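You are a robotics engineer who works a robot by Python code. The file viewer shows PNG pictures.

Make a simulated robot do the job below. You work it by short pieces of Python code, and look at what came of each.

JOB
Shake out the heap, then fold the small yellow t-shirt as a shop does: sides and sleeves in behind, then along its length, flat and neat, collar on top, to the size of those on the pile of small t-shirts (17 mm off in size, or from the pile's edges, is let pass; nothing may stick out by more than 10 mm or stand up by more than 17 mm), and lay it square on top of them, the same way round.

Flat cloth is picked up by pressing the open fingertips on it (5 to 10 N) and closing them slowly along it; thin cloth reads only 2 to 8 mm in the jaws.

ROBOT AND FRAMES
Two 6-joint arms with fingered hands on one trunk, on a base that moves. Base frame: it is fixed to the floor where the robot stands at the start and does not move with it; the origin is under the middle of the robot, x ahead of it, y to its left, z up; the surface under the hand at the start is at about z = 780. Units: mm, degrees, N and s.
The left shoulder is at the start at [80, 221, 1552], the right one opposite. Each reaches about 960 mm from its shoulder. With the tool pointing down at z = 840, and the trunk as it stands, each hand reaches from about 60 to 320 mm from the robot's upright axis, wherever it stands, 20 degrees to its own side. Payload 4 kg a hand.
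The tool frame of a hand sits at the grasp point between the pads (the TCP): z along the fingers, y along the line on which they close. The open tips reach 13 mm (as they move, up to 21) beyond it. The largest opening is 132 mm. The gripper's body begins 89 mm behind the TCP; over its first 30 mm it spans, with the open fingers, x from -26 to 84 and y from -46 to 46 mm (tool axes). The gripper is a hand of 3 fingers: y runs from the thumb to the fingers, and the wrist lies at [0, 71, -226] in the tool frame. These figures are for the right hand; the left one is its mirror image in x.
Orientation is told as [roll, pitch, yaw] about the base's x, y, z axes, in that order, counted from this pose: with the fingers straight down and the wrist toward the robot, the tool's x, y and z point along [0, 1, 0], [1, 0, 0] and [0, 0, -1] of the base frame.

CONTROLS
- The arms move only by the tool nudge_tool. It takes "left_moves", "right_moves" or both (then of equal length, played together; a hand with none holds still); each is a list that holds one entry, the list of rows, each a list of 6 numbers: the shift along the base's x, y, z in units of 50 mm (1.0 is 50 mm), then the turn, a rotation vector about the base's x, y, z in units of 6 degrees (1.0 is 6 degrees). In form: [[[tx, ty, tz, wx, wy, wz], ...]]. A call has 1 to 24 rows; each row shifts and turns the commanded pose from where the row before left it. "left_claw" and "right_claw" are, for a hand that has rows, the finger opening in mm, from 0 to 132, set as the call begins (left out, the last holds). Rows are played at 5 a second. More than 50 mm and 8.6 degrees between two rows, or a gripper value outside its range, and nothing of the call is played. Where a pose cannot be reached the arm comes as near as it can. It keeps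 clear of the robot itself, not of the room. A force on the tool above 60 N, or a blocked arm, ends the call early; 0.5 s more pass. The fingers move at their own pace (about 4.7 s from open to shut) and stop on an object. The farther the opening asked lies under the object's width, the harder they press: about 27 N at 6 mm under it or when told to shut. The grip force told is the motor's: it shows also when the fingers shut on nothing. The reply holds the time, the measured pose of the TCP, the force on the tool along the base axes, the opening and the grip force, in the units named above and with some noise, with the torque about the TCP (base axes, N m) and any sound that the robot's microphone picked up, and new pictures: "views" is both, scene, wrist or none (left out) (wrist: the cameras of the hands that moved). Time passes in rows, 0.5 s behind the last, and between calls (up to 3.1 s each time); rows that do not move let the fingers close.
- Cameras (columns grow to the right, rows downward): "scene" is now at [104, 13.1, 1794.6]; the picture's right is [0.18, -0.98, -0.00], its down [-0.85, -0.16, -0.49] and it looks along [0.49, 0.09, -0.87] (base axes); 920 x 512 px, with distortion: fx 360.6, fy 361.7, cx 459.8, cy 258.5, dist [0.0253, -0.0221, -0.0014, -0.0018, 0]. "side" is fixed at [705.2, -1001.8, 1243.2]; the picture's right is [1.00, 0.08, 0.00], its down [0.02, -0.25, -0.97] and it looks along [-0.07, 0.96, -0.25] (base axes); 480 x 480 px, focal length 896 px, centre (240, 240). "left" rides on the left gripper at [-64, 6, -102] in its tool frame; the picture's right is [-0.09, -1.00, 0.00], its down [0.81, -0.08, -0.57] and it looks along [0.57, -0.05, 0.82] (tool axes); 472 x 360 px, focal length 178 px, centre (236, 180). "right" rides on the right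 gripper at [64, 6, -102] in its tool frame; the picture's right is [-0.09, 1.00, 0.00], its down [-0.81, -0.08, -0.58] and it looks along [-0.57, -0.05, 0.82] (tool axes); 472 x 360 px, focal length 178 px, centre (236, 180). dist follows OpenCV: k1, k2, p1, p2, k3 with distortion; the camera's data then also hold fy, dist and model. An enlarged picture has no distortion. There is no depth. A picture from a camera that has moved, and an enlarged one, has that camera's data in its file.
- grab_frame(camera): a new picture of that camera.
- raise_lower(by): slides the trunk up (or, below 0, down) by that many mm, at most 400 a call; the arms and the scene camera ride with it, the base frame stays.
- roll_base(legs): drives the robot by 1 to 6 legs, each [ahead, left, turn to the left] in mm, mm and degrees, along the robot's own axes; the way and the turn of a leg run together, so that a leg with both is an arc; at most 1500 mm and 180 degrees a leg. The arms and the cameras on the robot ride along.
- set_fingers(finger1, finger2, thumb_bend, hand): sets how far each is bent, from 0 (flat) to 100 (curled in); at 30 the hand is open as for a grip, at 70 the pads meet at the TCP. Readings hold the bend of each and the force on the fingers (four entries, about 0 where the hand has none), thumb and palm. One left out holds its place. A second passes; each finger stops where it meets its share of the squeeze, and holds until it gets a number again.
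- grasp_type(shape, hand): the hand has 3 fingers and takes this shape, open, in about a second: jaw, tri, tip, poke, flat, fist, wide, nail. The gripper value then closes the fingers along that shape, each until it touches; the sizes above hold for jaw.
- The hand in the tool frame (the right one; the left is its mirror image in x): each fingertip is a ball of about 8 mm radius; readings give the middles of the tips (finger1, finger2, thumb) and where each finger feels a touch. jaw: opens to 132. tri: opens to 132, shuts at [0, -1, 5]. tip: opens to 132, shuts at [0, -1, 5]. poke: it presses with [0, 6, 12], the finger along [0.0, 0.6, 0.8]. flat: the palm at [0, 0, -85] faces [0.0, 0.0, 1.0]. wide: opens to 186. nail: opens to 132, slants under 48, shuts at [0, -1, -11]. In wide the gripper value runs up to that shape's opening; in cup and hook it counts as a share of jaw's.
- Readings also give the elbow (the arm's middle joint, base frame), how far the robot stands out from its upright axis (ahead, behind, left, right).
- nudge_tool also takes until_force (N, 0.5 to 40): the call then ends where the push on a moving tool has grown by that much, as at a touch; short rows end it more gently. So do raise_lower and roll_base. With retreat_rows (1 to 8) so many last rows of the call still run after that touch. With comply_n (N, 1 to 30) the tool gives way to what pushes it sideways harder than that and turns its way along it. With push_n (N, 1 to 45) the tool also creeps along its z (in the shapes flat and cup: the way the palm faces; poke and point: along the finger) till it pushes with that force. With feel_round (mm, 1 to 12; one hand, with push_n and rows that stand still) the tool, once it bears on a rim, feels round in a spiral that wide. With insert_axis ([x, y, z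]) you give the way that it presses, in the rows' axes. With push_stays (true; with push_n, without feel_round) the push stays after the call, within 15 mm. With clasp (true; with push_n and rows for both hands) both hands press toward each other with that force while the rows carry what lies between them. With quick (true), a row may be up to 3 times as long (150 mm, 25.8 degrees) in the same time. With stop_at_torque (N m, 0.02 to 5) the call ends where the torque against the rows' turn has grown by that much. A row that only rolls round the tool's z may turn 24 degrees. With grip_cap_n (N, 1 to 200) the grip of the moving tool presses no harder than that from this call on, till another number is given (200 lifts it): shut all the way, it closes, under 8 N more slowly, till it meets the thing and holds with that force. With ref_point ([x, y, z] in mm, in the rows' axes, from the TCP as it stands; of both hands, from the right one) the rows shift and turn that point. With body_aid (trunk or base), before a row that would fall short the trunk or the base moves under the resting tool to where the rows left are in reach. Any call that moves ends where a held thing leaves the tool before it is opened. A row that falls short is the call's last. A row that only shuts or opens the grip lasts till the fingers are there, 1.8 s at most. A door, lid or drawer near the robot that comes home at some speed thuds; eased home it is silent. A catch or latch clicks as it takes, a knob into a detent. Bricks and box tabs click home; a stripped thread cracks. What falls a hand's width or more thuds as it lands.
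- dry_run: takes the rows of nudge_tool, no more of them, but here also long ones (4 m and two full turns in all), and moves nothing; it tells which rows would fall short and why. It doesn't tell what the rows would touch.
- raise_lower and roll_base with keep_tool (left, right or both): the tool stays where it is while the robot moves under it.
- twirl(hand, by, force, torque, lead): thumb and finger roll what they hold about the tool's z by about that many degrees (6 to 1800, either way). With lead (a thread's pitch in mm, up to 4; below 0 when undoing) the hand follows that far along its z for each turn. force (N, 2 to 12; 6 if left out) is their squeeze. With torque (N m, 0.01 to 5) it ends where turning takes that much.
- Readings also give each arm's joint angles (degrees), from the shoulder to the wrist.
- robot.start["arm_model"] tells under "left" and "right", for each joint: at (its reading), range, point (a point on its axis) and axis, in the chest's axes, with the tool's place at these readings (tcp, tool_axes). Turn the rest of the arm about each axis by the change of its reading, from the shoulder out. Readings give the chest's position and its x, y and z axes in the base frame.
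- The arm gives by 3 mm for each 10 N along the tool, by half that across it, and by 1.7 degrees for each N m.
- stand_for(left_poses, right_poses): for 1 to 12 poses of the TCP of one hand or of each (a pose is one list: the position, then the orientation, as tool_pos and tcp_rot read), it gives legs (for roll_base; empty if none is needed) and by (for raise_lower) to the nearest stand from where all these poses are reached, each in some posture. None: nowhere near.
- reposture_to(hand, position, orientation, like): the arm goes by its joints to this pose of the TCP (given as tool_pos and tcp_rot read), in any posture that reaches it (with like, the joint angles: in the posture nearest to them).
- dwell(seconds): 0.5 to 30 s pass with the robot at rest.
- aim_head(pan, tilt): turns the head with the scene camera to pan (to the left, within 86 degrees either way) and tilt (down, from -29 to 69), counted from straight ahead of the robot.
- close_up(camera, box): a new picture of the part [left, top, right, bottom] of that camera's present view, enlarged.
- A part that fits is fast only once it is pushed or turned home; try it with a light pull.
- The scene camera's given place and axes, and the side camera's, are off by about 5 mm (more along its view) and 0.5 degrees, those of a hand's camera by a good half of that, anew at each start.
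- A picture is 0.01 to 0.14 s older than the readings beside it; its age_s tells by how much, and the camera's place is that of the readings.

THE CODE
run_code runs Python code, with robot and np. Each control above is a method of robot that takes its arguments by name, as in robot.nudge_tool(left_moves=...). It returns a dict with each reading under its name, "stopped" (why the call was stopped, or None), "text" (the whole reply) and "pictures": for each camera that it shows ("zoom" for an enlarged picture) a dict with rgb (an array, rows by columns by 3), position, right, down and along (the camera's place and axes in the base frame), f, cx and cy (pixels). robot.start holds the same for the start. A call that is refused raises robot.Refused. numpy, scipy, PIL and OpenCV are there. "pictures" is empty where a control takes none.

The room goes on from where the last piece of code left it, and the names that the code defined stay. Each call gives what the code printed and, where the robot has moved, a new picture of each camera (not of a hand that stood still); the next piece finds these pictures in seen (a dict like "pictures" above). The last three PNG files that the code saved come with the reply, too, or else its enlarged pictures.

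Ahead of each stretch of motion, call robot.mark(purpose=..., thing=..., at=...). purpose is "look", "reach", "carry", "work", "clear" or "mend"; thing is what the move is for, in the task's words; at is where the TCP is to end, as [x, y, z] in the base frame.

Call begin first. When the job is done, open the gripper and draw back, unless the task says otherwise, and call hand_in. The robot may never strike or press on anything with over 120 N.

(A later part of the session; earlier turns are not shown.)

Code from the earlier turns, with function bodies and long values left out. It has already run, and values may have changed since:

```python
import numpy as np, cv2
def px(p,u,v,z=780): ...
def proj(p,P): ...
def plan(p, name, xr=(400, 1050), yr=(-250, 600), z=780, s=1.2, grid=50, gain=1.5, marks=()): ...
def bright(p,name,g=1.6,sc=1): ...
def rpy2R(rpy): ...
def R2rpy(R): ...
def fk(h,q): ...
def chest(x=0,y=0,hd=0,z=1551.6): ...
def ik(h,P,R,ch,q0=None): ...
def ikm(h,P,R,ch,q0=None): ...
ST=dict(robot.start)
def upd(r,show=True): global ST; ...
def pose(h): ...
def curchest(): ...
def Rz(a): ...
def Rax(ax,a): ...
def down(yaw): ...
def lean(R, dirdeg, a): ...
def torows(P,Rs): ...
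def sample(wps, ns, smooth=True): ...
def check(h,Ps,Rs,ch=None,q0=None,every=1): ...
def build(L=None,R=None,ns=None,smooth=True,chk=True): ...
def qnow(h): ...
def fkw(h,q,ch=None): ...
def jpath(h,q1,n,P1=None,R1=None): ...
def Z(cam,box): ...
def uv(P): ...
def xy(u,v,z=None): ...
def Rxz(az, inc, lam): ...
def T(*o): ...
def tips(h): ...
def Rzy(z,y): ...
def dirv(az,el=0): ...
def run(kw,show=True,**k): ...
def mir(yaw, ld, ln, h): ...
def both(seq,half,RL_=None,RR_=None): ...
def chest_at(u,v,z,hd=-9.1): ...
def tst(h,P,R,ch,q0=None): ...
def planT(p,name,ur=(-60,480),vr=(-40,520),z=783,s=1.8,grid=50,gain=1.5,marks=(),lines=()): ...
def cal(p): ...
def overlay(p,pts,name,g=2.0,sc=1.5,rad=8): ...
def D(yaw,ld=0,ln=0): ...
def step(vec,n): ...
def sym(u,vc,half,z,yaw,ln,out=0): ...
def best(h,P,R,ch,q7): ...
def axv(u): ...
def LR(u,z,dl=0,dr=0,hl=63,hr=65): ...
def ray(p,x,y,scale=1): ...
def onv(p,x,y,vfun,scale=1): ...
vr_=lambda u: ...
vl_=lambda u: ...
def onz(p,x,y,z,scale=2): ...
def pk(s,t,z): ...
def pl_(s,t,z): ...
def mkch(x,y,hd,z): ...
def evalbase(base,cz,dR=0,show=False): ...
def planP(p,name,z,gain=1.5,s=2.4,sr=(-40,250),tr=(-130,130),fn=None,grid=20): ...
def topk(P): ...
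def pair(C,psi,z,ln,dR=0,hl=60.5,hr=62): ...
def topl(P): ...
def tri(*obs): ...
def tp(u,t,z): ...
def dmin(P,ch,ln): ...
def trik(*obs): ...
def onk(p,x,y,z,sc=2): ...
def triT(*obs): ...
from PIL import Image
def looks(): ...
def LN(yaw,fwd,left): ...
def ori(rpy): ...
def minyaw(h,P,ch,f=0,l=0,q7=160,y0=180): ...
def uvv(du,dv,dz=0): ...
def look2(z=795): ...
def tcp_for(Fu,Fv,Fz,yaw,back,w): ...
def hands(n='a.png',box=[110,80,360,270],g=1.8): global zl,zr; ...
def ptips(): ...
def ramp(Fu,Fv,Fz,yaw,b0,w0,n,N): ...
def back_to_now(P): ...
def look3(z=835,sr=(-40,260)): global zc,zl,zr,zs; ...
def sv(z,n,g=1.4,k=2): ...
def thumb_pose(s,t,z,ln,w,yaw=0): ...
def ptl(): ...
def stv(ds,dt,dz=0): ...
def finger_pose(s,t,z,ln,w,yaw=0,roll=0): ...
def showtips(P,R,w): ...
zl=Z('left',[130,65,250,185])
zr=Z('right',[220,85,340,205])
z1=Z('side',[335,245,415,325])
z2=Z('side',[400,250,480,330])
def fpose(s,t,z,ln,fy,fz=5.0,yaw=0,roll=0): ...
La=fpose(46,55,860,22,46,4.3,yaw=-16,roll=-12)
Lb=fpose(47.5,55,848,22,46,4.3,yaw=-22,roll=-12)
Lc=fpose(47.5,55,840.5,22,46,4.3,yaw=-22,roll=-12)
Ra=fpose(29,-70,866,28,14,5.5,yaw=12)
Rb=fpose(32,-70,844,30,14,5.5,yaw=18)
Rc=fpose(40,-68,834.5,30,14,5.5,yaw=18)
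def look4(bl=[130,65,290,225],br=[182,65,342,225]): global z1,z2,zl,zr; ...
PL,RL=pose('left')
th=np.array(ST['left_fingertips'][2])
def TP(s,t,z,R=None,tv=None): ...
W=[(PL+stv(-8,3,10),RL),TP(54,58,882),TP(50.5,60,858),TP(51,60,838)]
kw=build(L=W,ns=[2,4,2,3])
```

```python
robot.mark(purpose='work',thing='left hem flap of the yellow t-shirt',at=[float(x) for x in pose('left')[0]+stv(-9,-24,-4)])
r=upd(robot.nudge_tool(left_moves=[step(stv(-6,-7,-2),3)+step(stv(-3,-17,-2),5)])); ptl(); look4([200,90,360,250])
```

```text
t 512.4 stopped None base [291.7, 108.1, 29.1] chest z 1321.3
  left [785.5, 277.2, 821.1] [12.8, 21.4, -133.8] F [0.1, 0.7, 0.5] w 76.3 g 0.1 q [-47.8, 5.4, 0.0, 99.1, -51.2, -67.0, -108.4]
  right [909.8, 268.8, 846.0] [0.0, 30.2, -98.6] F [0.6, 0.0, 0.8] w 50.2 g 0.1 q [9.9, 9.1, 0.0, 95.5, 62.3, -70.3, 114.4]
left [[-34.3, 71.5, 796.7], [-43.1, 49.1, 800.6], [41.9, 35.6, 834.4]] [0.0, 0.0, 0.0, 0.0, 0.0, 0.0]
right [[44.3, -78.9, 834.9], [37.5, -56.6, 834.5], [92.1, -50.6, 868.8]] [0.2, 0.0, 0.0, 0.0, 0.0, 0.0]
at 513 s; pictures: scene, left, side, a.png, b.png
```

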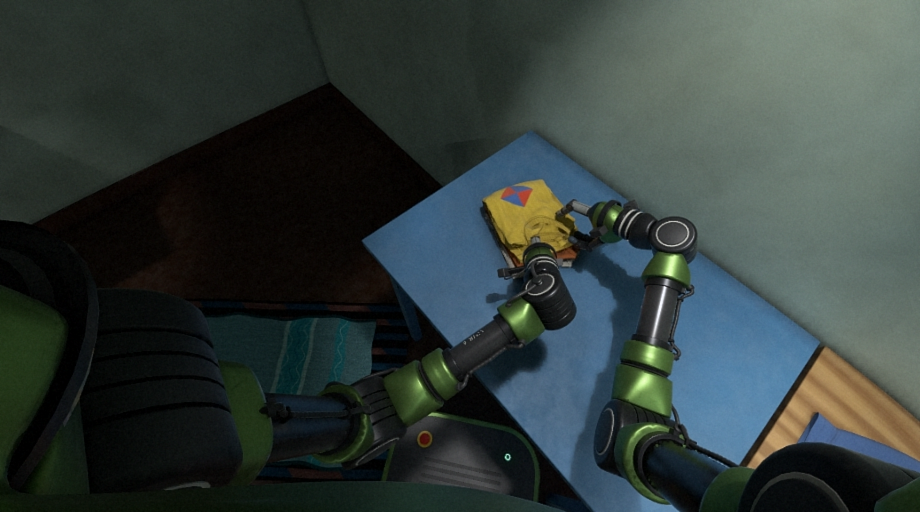

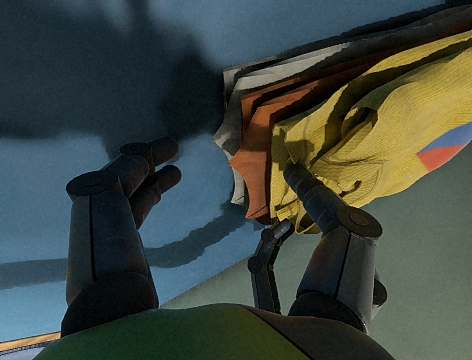

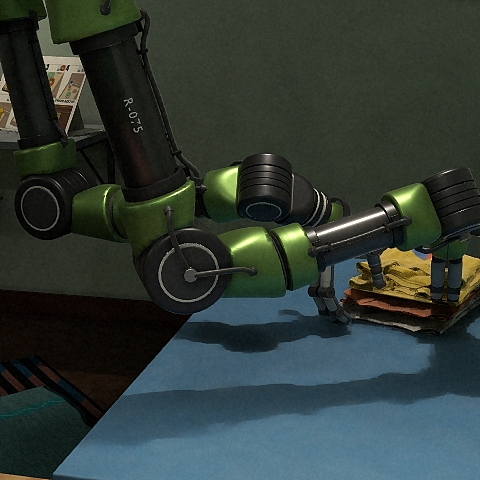

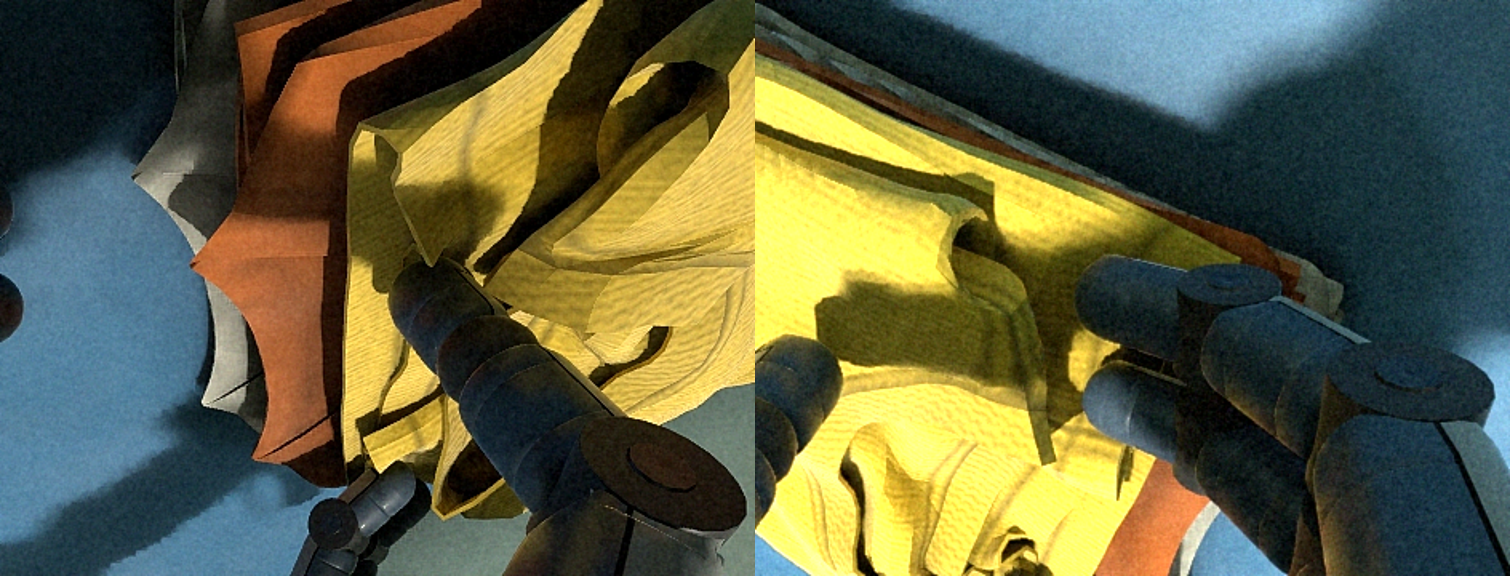

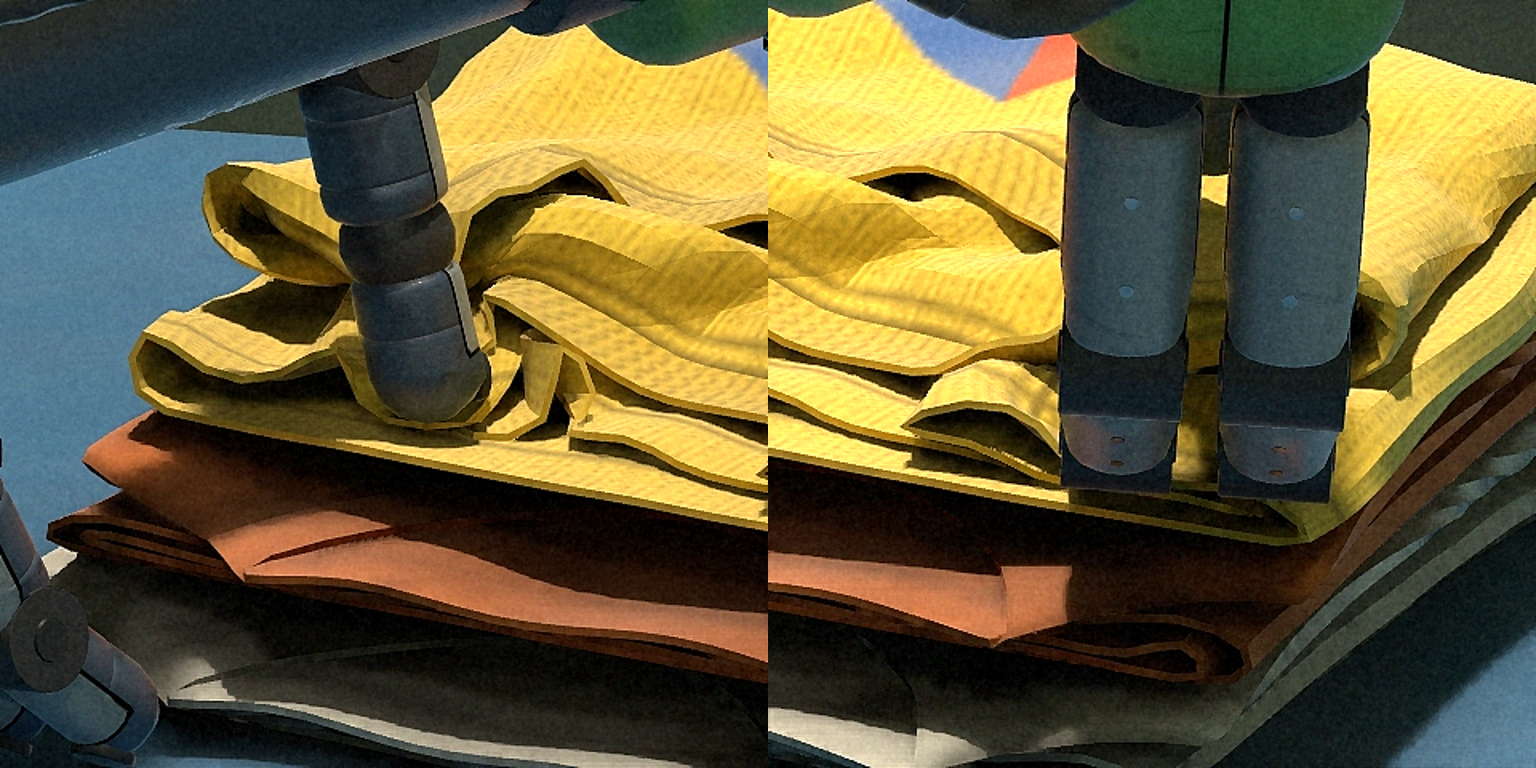

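```python
PL,RL=pose('left')
Lhov=fpose(36,74,866,30,14,5.5,yaw=-26)
W=[(PL+stv(-4,0,22),RL),(PL+stv(8,4,46),RL),Lhov]
for w in W: print(showtips(*w,76))
robot.mark(purpose='reach',thing='left shoulder of the yellow t-shirt',at=[float(x) for x in fpose(56,66,835,30,14,5.5,yaw=-26)[0]])
kw=build(L=W,ns=[2,2,4]); r=run(kw)
r=upd(robot.set_fingers(finger1=67,finger2=67,thumb_bend=44,hand='left')); ptl(); look4([170,70,330,230])
a=planP(zl,'c.png',845,gain=1.9,s=6,sr=(0,130),tr=(0,110),fn=pl_,grid=10); print(topl(np.array(zl['position'])))
```

```text
[[-47.6, 49.6, 824.3], [-38.9, 71.4, 819.3], [38.4, 35.7, 856.3]]
[[-35.6, 53.6, 848.3], [-26.9, 75.4, 843.3], [50.4, 39.7, 880.3]]
[[5.6, 75.5, 850.4], [16.1, 97.0, 850.4], [82.0, 51.6, 897.3]]
left rows 8 max step 14 mm 3.7 deg ikerr 0.0 qend [ -45.    6.  104.  -56.  -66. -125.]
t 514.7 stopped None base [291.7, 108.1, 29.1] chest z 1321.3
  left [787.3, 326.1, 877.9] [0.2, 29.8, -143.0] F [0.1, 0.5, 0.3] w 76.3 g 0.0 q [-45.7, 5.8, 0.0, 105.2, -55.4, -66.5, -124.8]
  right [909.9, 268.8, 845.9] [0.0, 30.2, -98.6] F [0.5, 0.0, 0.6] w 50.2 g 0.1 q [10.0, 9.1, 0.0, 95.6, 62.3, -70.3, 114.4]
t 515.8 stopped None base [291.7, 108.1, 29.1] chest z 1321.3
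  left [787.2, 326.0, 877.7] [0.3, 29.8, -143.0] F [0.2, 0.4, 0.3] w 52.4 g 0.1 q [-45.7, 5.8, 0.0, 105.2, -55.4, -66.5, -124.7]
  right [909.9, 268.8, 846.0] [0.0, 30.2, -98.6] F [0.5, -0.2, 0.5] w 50.2 g 0.0 q [10.0, 9.1, 0.0, 95.6, 62.3, -70.3, 114.4]
left [[41.4, 84.4, 865.8], [30.3, 63.0, 865.6], [87.0, 49.0, 900.0]] [0.0, 0.0, 0.0, 0.1, 0.0, 0.0]
right [[44.4, -79.0, 834.9], [37.6, -56.7, 834.5], [92.1, -50.7, 868.8]] [0.0, 0.0, 0.0, 0.0, 0.0, 0.1]
[ 23.4 152.4 963. ]
at 517 s; pictures: scene, left, side, a.png, b.png, c.png
```

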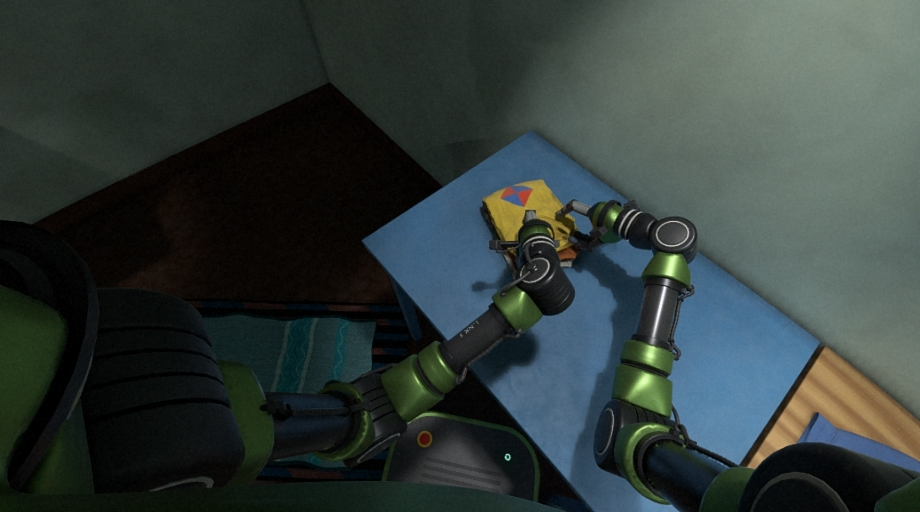

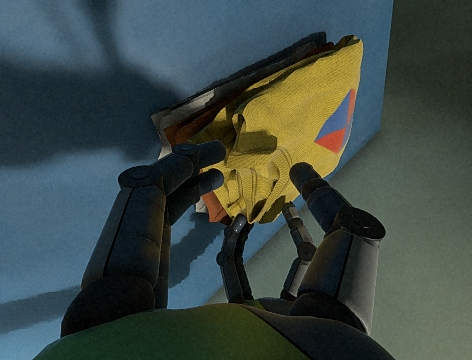

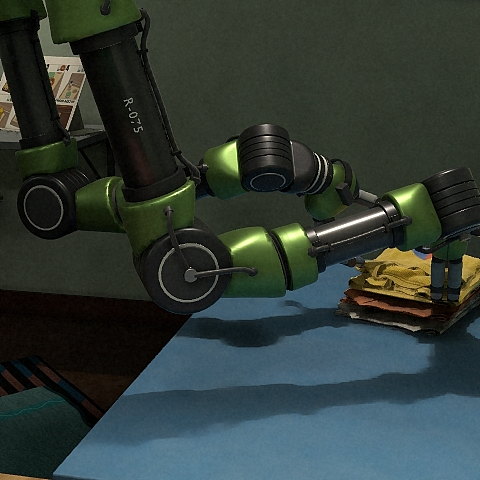

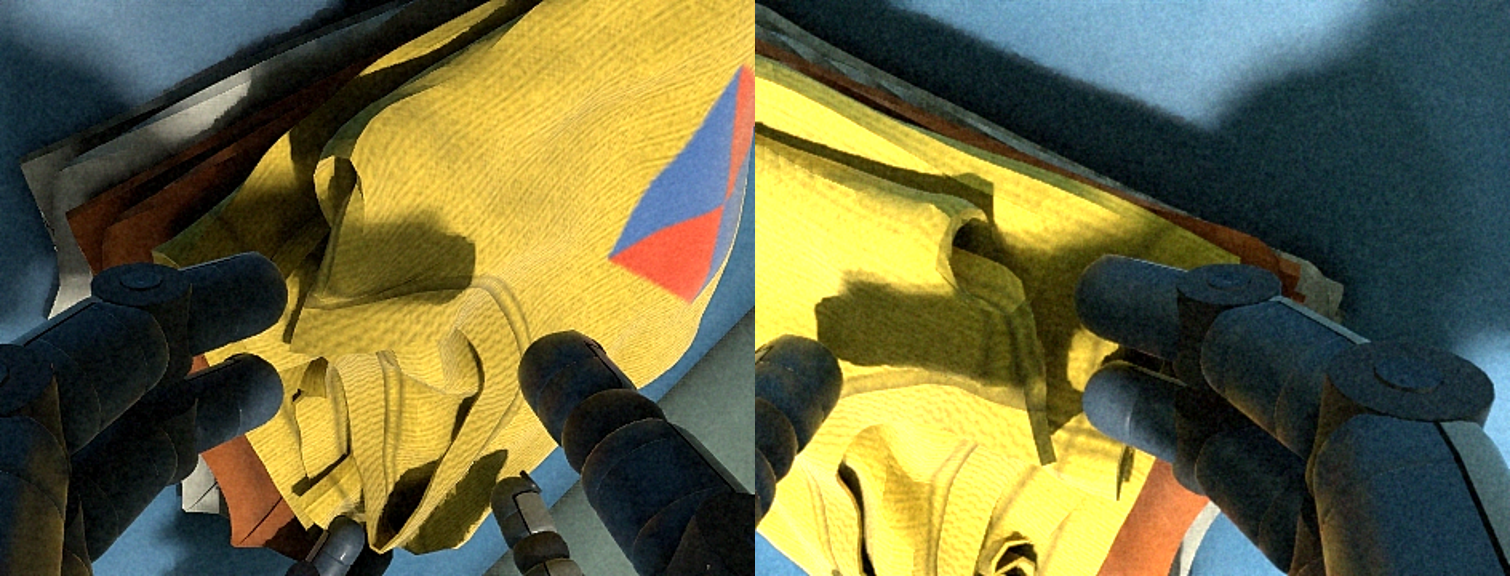

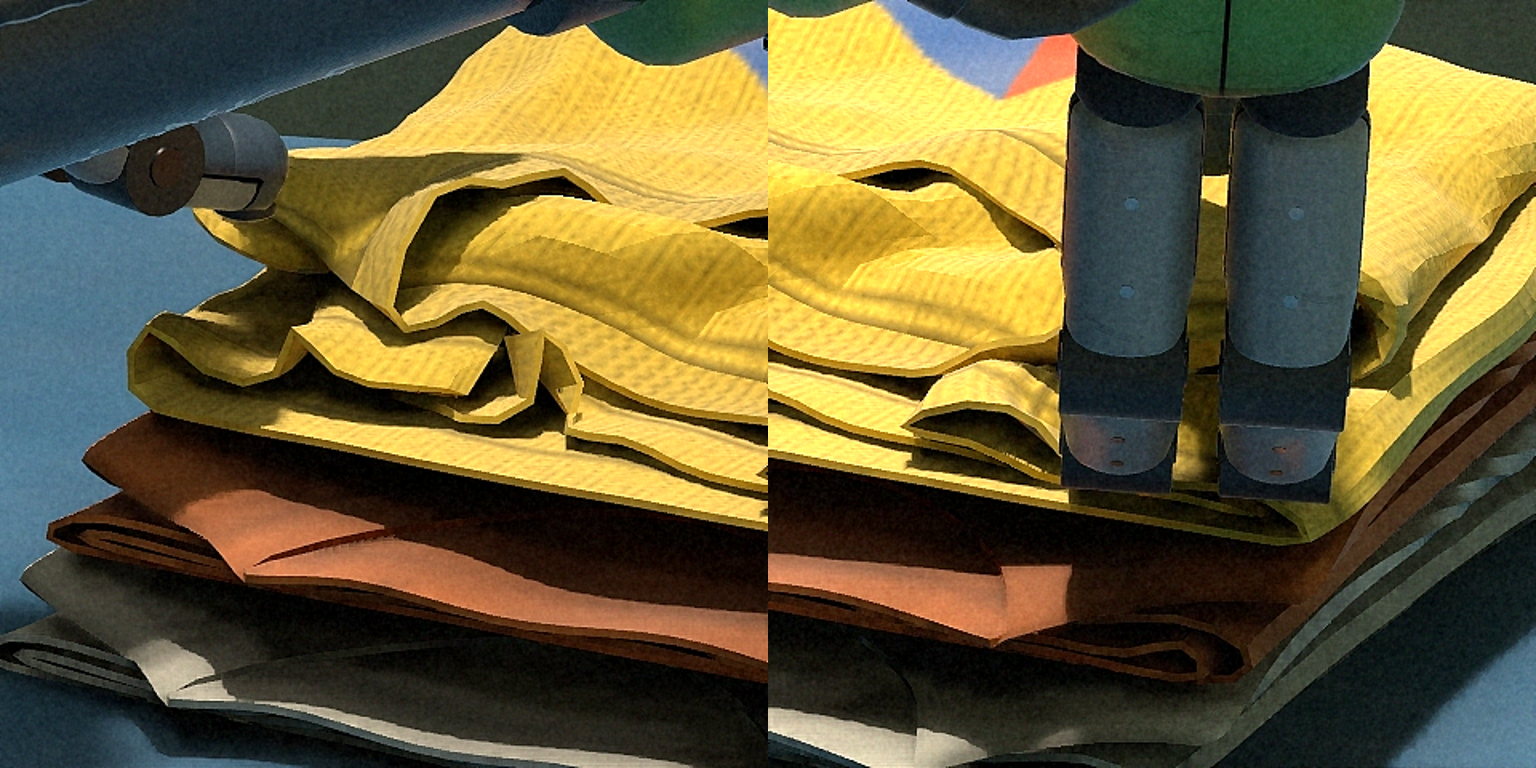

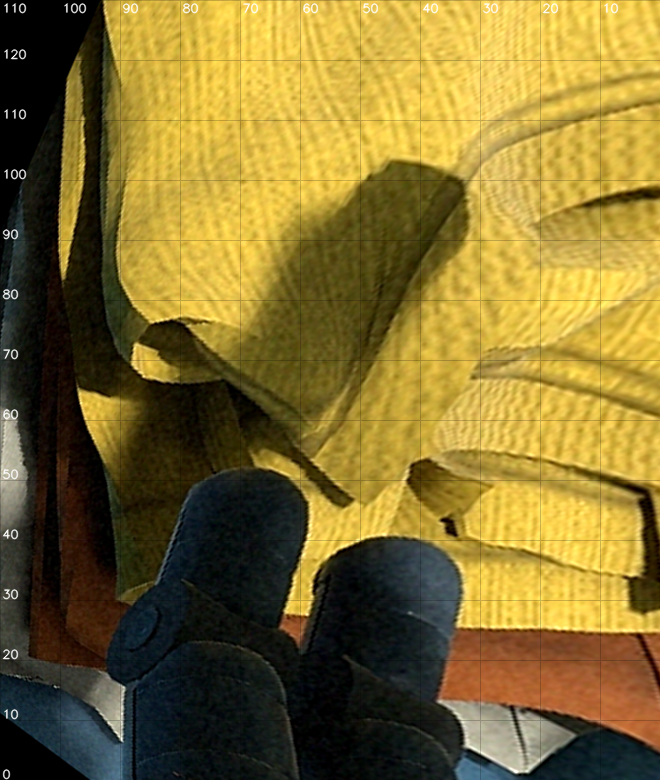

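```python
W=[fpose(39,73,848,30,14,5.5,yaw=-26),fpose(48,69.5,835,30,14,5.5,yaw=-26)]
kw=build(L=W,ns=[3,3]); r=run(kw); ptl(); look4([170,70,330,230])
```

```text
left rows 6 max step 7 mm 0.2 deg ikerr 0.0 qend [ -44.    6.   99.  -57.  -62. -121.]
t 518.6 stopped None base [291.7, 108.1, 29.1] chest z 1321.3
  left [796.7, 334.6, 846.3] [-0.4, 30.2, -142.8] F [0.0, 0.1, 0.2] w 51.0 g 0.1 q [-44.6, 6.1, 0.0, 99.3, -57.8, -62.9, -120.2]
  right [909.9, 268.8, 846.0] [0.0, 30.2, -98.6] F [0.6, -0.1, 0.7] w 50.2 g 0.1 q [10.0, 9.1, 0.0, 95.6, 62.3, -70.3, 114.4]
left [[54.3, 80.2, 836.0], [43.6, 58.0, 835.8], [98.9, 44.7, 869.0]] [0.0, 0.0, 0.0, 0.1, 0.0, 0.0]
right [[44.4, -79.0, 834.9], [37.6, -56.7, 834.5], [92.1, -50.7, 868.8]] [0.0, 0.1, 0.0, 0.0, 0.0, 0.0]
at 519 s; pictures: scene, left, side, a.png, b.png
```

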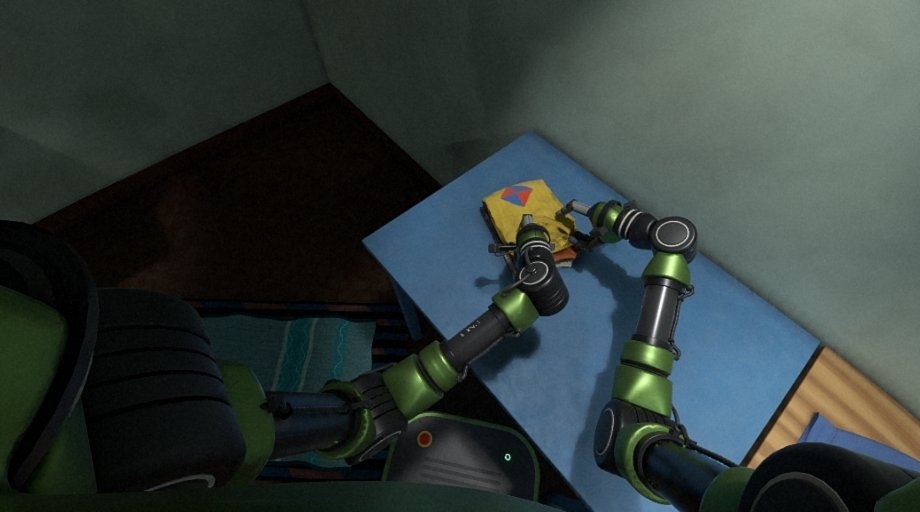

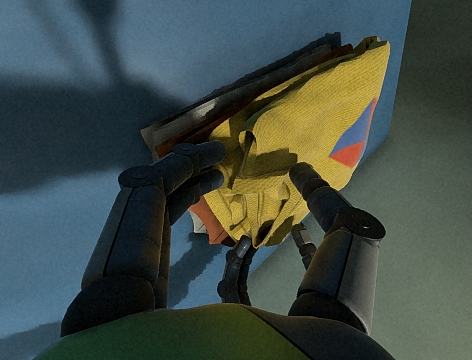

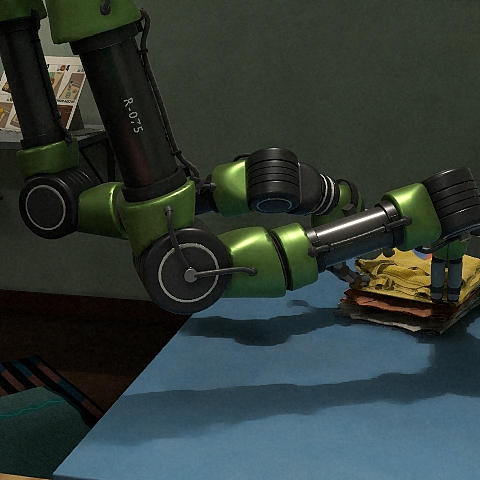

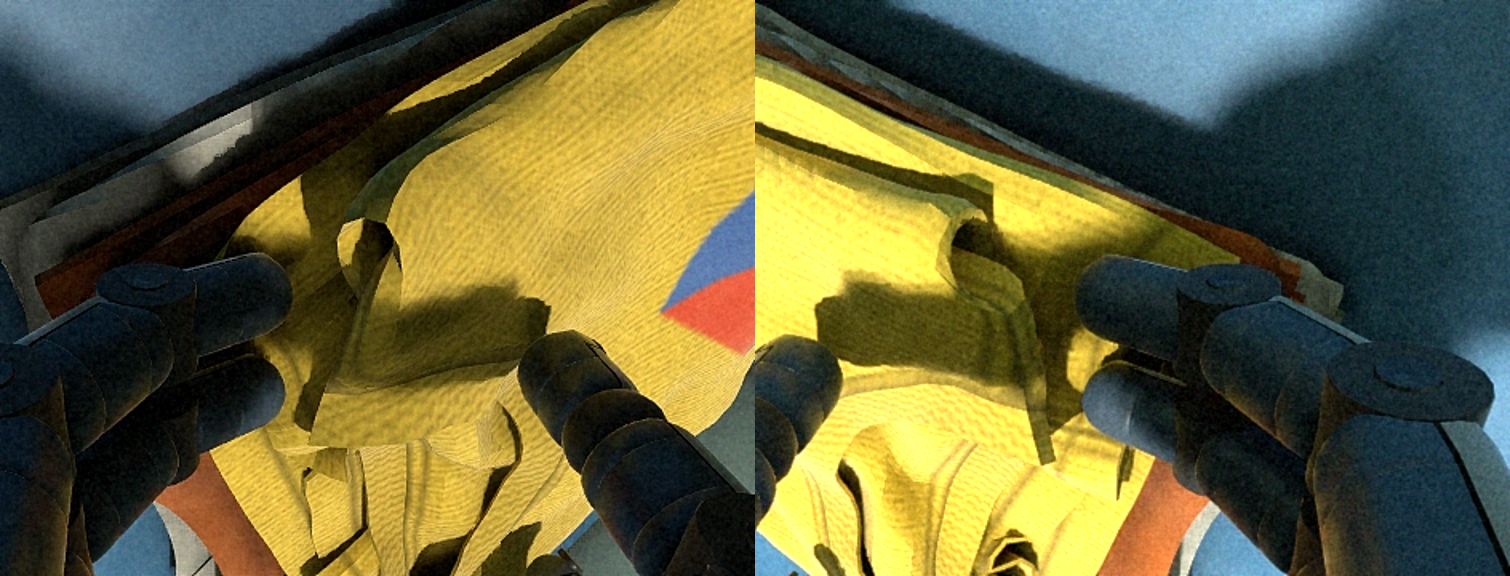

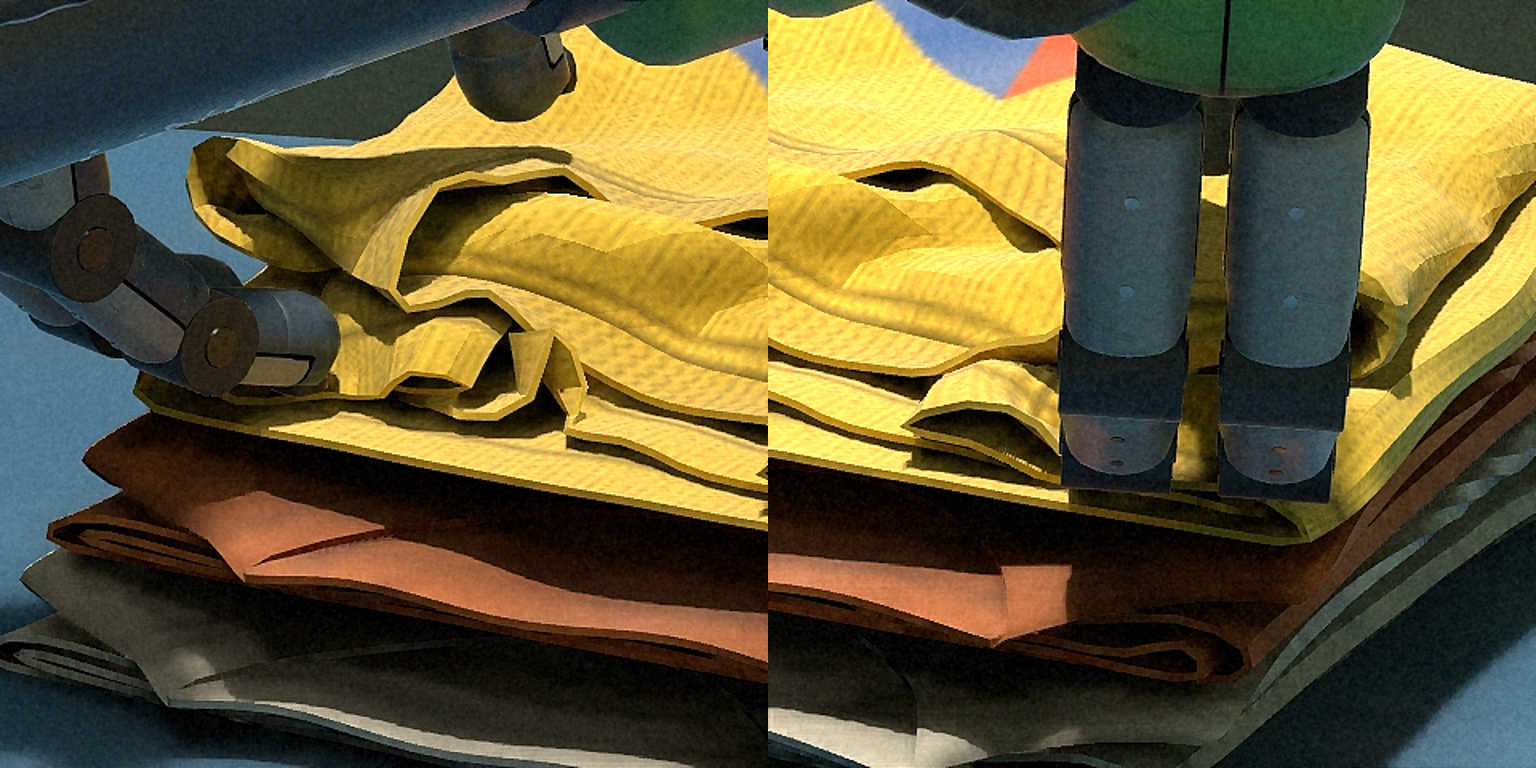

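```python
robot.mark(purpose='work',thing='shoulders of the yellow t-shirt',at=[float(x) for x in pose('left')[0]])
r=upd(robot.set_fingers(thumb_bend=67,hand='left'),False); print(ST['left_bend'])
r=upd(robot.set_fingers(thumb_bend=67,hand='right')); print(ST['left_bend'],ST['right_bend']); ptl(); look4([170,70,330,230],[142,70,302,230])
```

```text
[67.0, 67.0, 67.0]
t 520.9 stopped None base [291.7, 108.1, 29.1] chest z 1321.3
  left [796.8, 334.4, 846.6] [-0.4, 30.3, -142.8] F [0.2, 0.1, 0.1] w 15.0 g 0.1 q [-44.6, 6.1, 0.0, 99.3, -57.8, -62.9, -120.2]
  right [909.9, 268.9, 846.0] [0.0, 30.2, -98.6] F [0.7, 0.0, 0.6] w 15.0 g 0.0 q [9.9, 9.1, 0.0, 95.6, 62.3, -70.3, 114.4]
[67.0, 67.0, 67.0] [67.0, 67.0, 67.0]
left [[54.2, 80.1, 836.3], [43.4, 57.8, 836.1], [69.4, 58.4, 850.7]] [0.0, 0.0, 0.2, 0.0, 0.0, 0.1]
right [[44.5, -79.0, 834.9], [37.6, -56.7, 834.5], [63.8, -61.3, 850.5]] [0.0, 0.0, 0.0, 0.0, 0.0, 0.0]
at 522 s; pictures: scene, right, left, side, a.png, b.png
```

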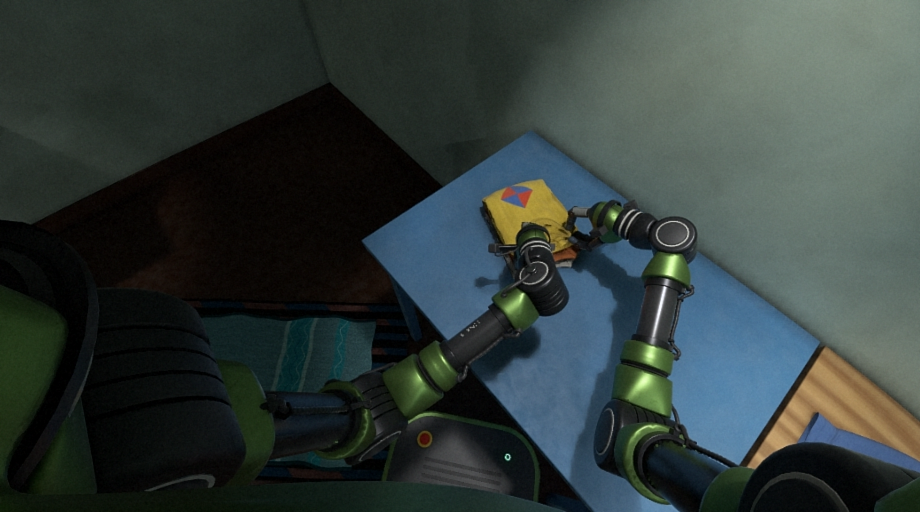

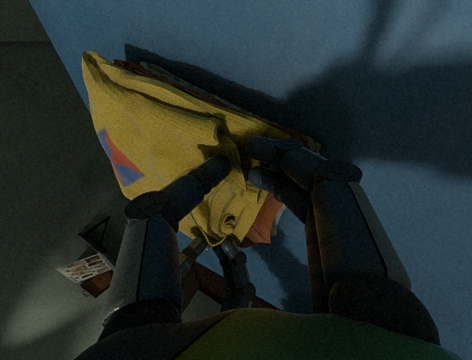

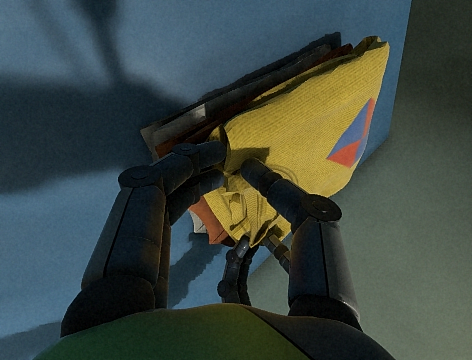

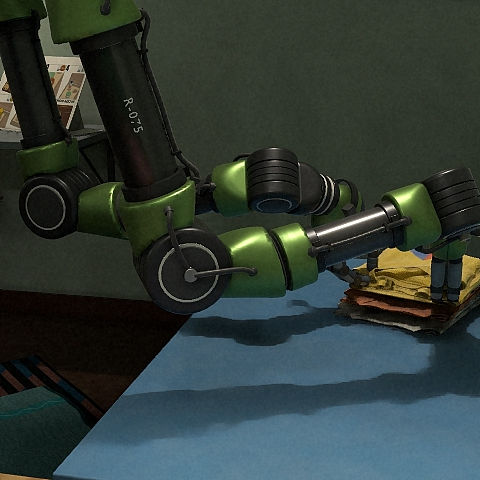

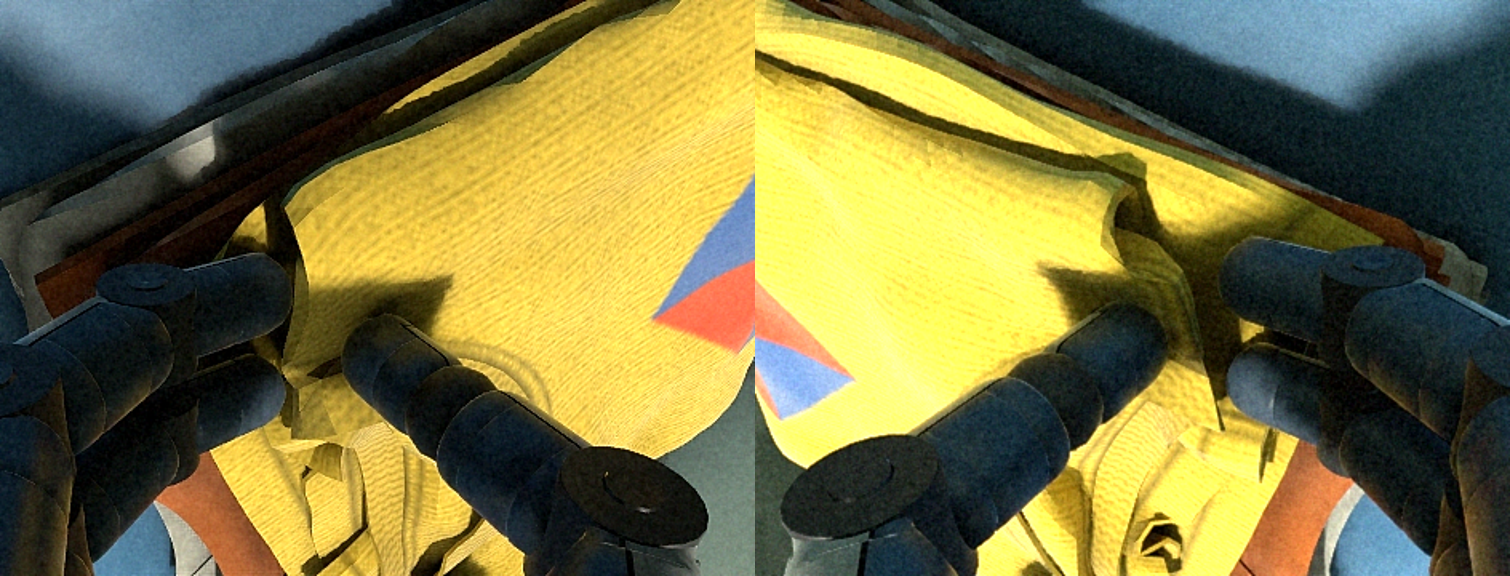

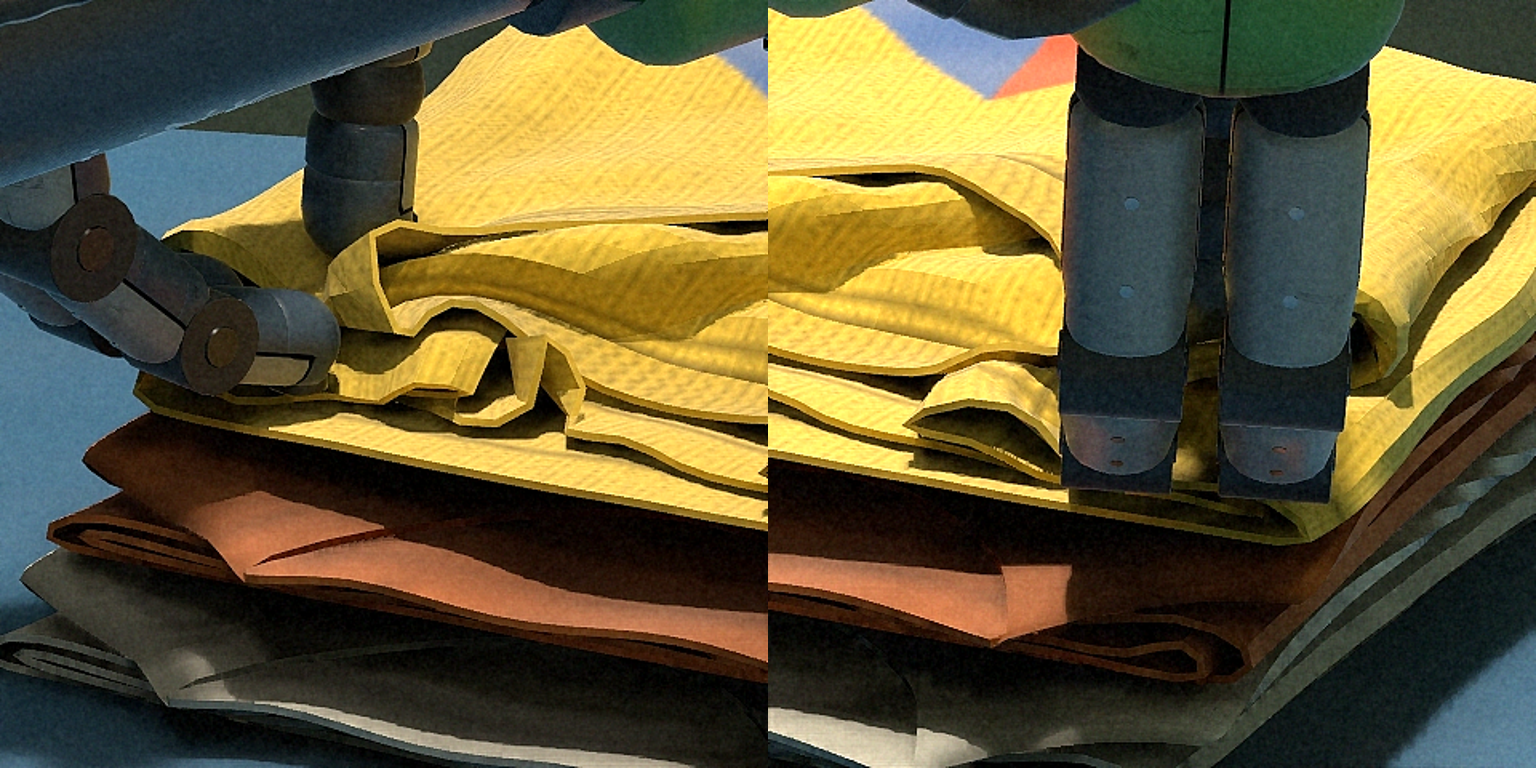

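```python
r=upd(robot.set_fingers(thumb_bend=59,hand='right'),False)
Lp=fpose(48.8,69,835.3,16,14,5.5,yaw=-26); Rp=fpose(41.5,-67.7,834,11,14,5.5,yaw=18)
kw=build(L=[Lp],R=[Rp],ns=[4]); r=run(kw); ptl(); look4([170,70,330,230],[142,70,302,230])
```

```text
left rows 4 max step 1 mm 3.6 deg ikerr 0.0 qend [ -39.   12.   98.  -40.  -70. -132.]
right rows 4 max step 2 mm 4.8 deg ikerr 0.0 qend [  3.  16.  93.  41. -78. 128.]
t 528.0 stopped None base [291.7, 108.1, 29.1] chest z 1321.3
  left [798.8, 336.1, 844.6] [0.1, 15.8, -142.7] F [0.1, -0.4, 0.4] w 14.8 g 0.0 q [-39.6, 11.5, 0.0, 98.6, -40.5, -70.7, -132.3]
  right [910.0, 273.8, 842.8] [-0.1, 11.3, -99.1] F [0.8, 0.0, 1.1] w 26.4 g 0.0 q [2.7, 15.3, 0.0, 94.7, 40.7, -77.9, 128.4]
left [[54.5, 80.0, 836.6], [43.7, 57.8, 836.7], [72.3, 57.1, 844.9]] [0.0, 0.1, 0.0, 0.0, 0.0, 0.0]
right [[47.0, -78.2, 835.4], [39.0, -55.4, 834.5], [79.5, -54.3, 844.0]] [0.1, 0.0, 0.0, 0.0, 0.0, 0.0]
at 528 s; pictures: scene, right, left, side, a.png, b.png
```

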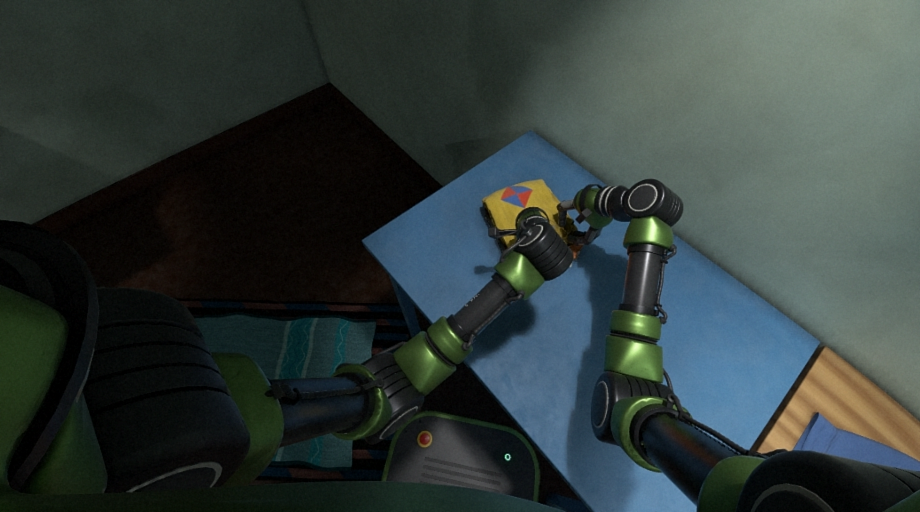

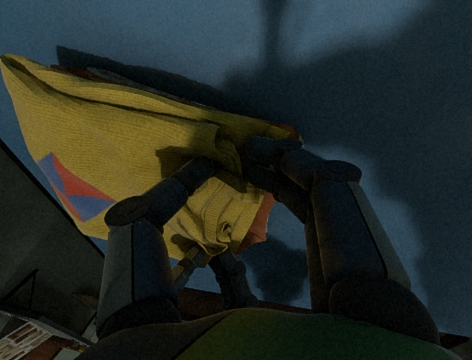

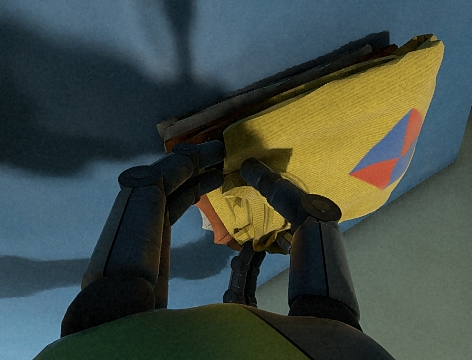

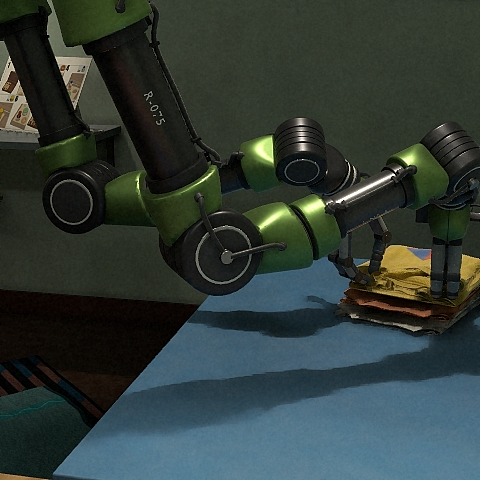

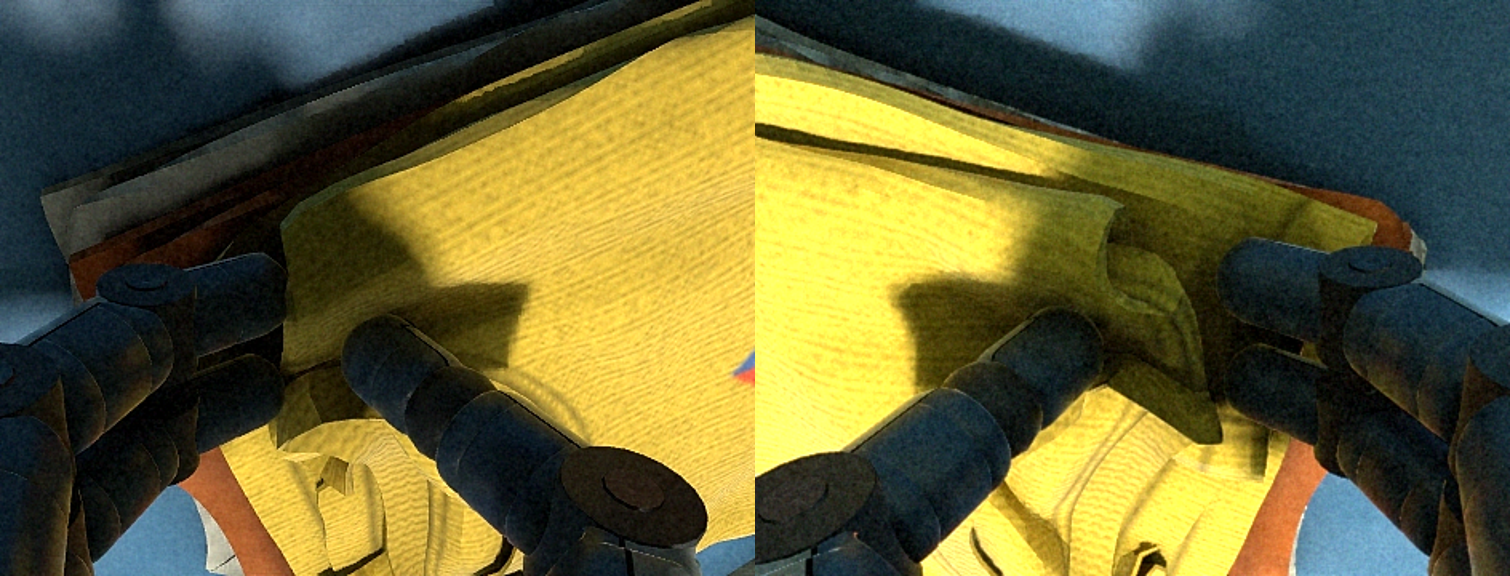

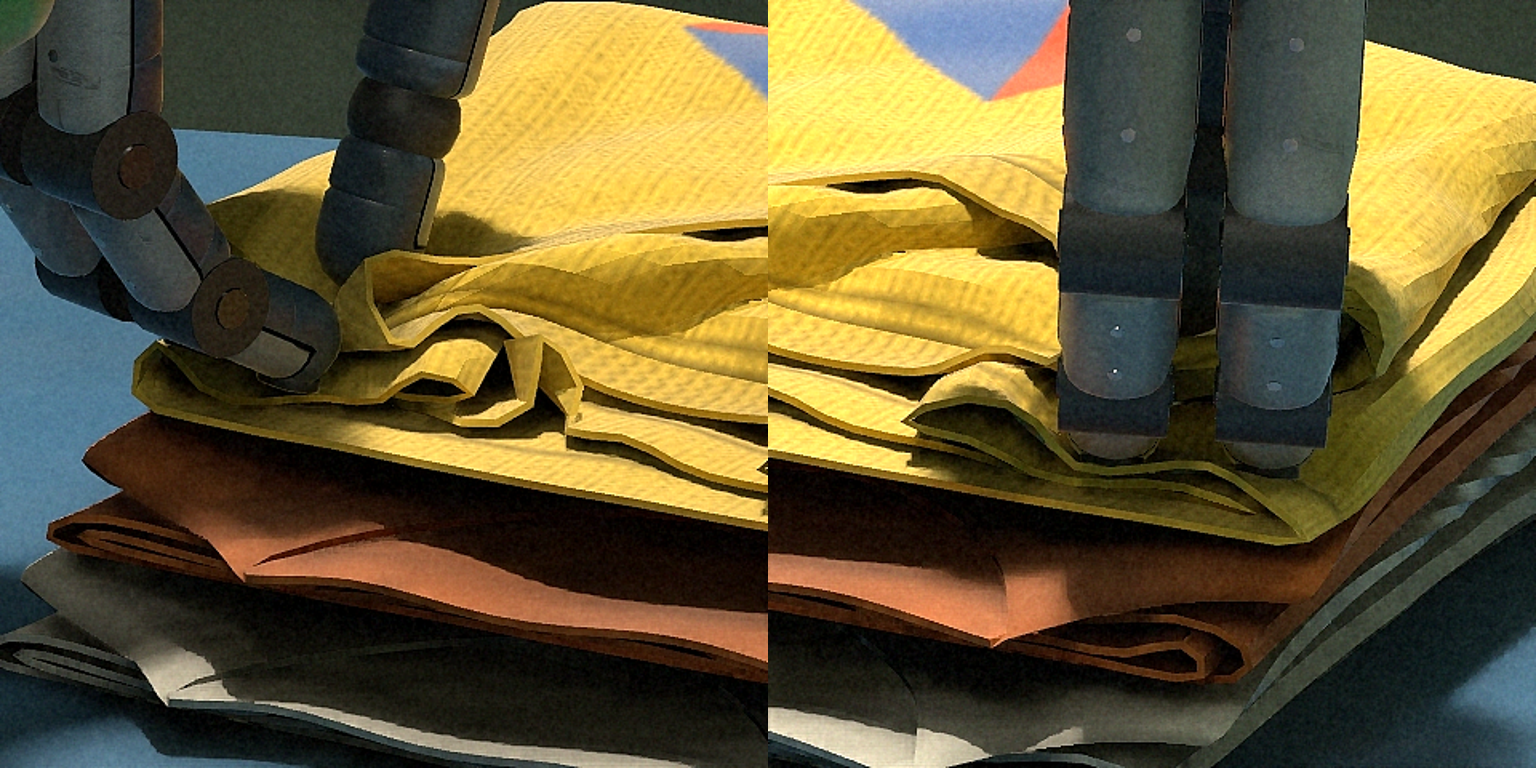

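```python
r=upd(robot.set_fingers(thumb_bend=80,hand='right'),False)
r=upd(robot.set_fingers(thumb_bend=80,hand='left')); print(ST['left_bend'],ST['right_bend']); ptl(); look4([170,70,330,230],[142,70,302,230])
```

```text
t 530.1 stopped None base [291.7, 108.1, 29.1] chest z 1321.3
  left [799.6, 336.7, 844.3] [0.1, 15.8, -142.7] F [-0.1, 0.0, -0.3] w 2.6 g 0.0 q [-39.5, 11.6, 0.0, 98.4, -40.5, -70.7, -132.4]
  right [910.3, 274.1, 842.8] [-0.1, 11.3, -99.1] F [0.4, 2.0, 1.8] w 3.2 g 0.0 q [2.8, 15.4, 0.0, 94.7, 40.7, -77.9, 128.4]
[66.0, 67.0, 79.0] [67.0, 67.0, 77.0]
left [[54.6, 79.8, 834.7], [45.4, 58.3, 835.0], [56.0, 65.5, 846.6]] [0.0, 0.0, 0.0, 0.0, 0.0, 0.0]
right [[45.3, -78.9, 835.7], [37.7, -55.7, 834.9], [53.0, -63.5, 844.0]] [0.0, 0.0, 0.1, 0.1, 0.0, 0.0]
at 531 s; pictures: scene, right, left, side, a.png, b.png
```

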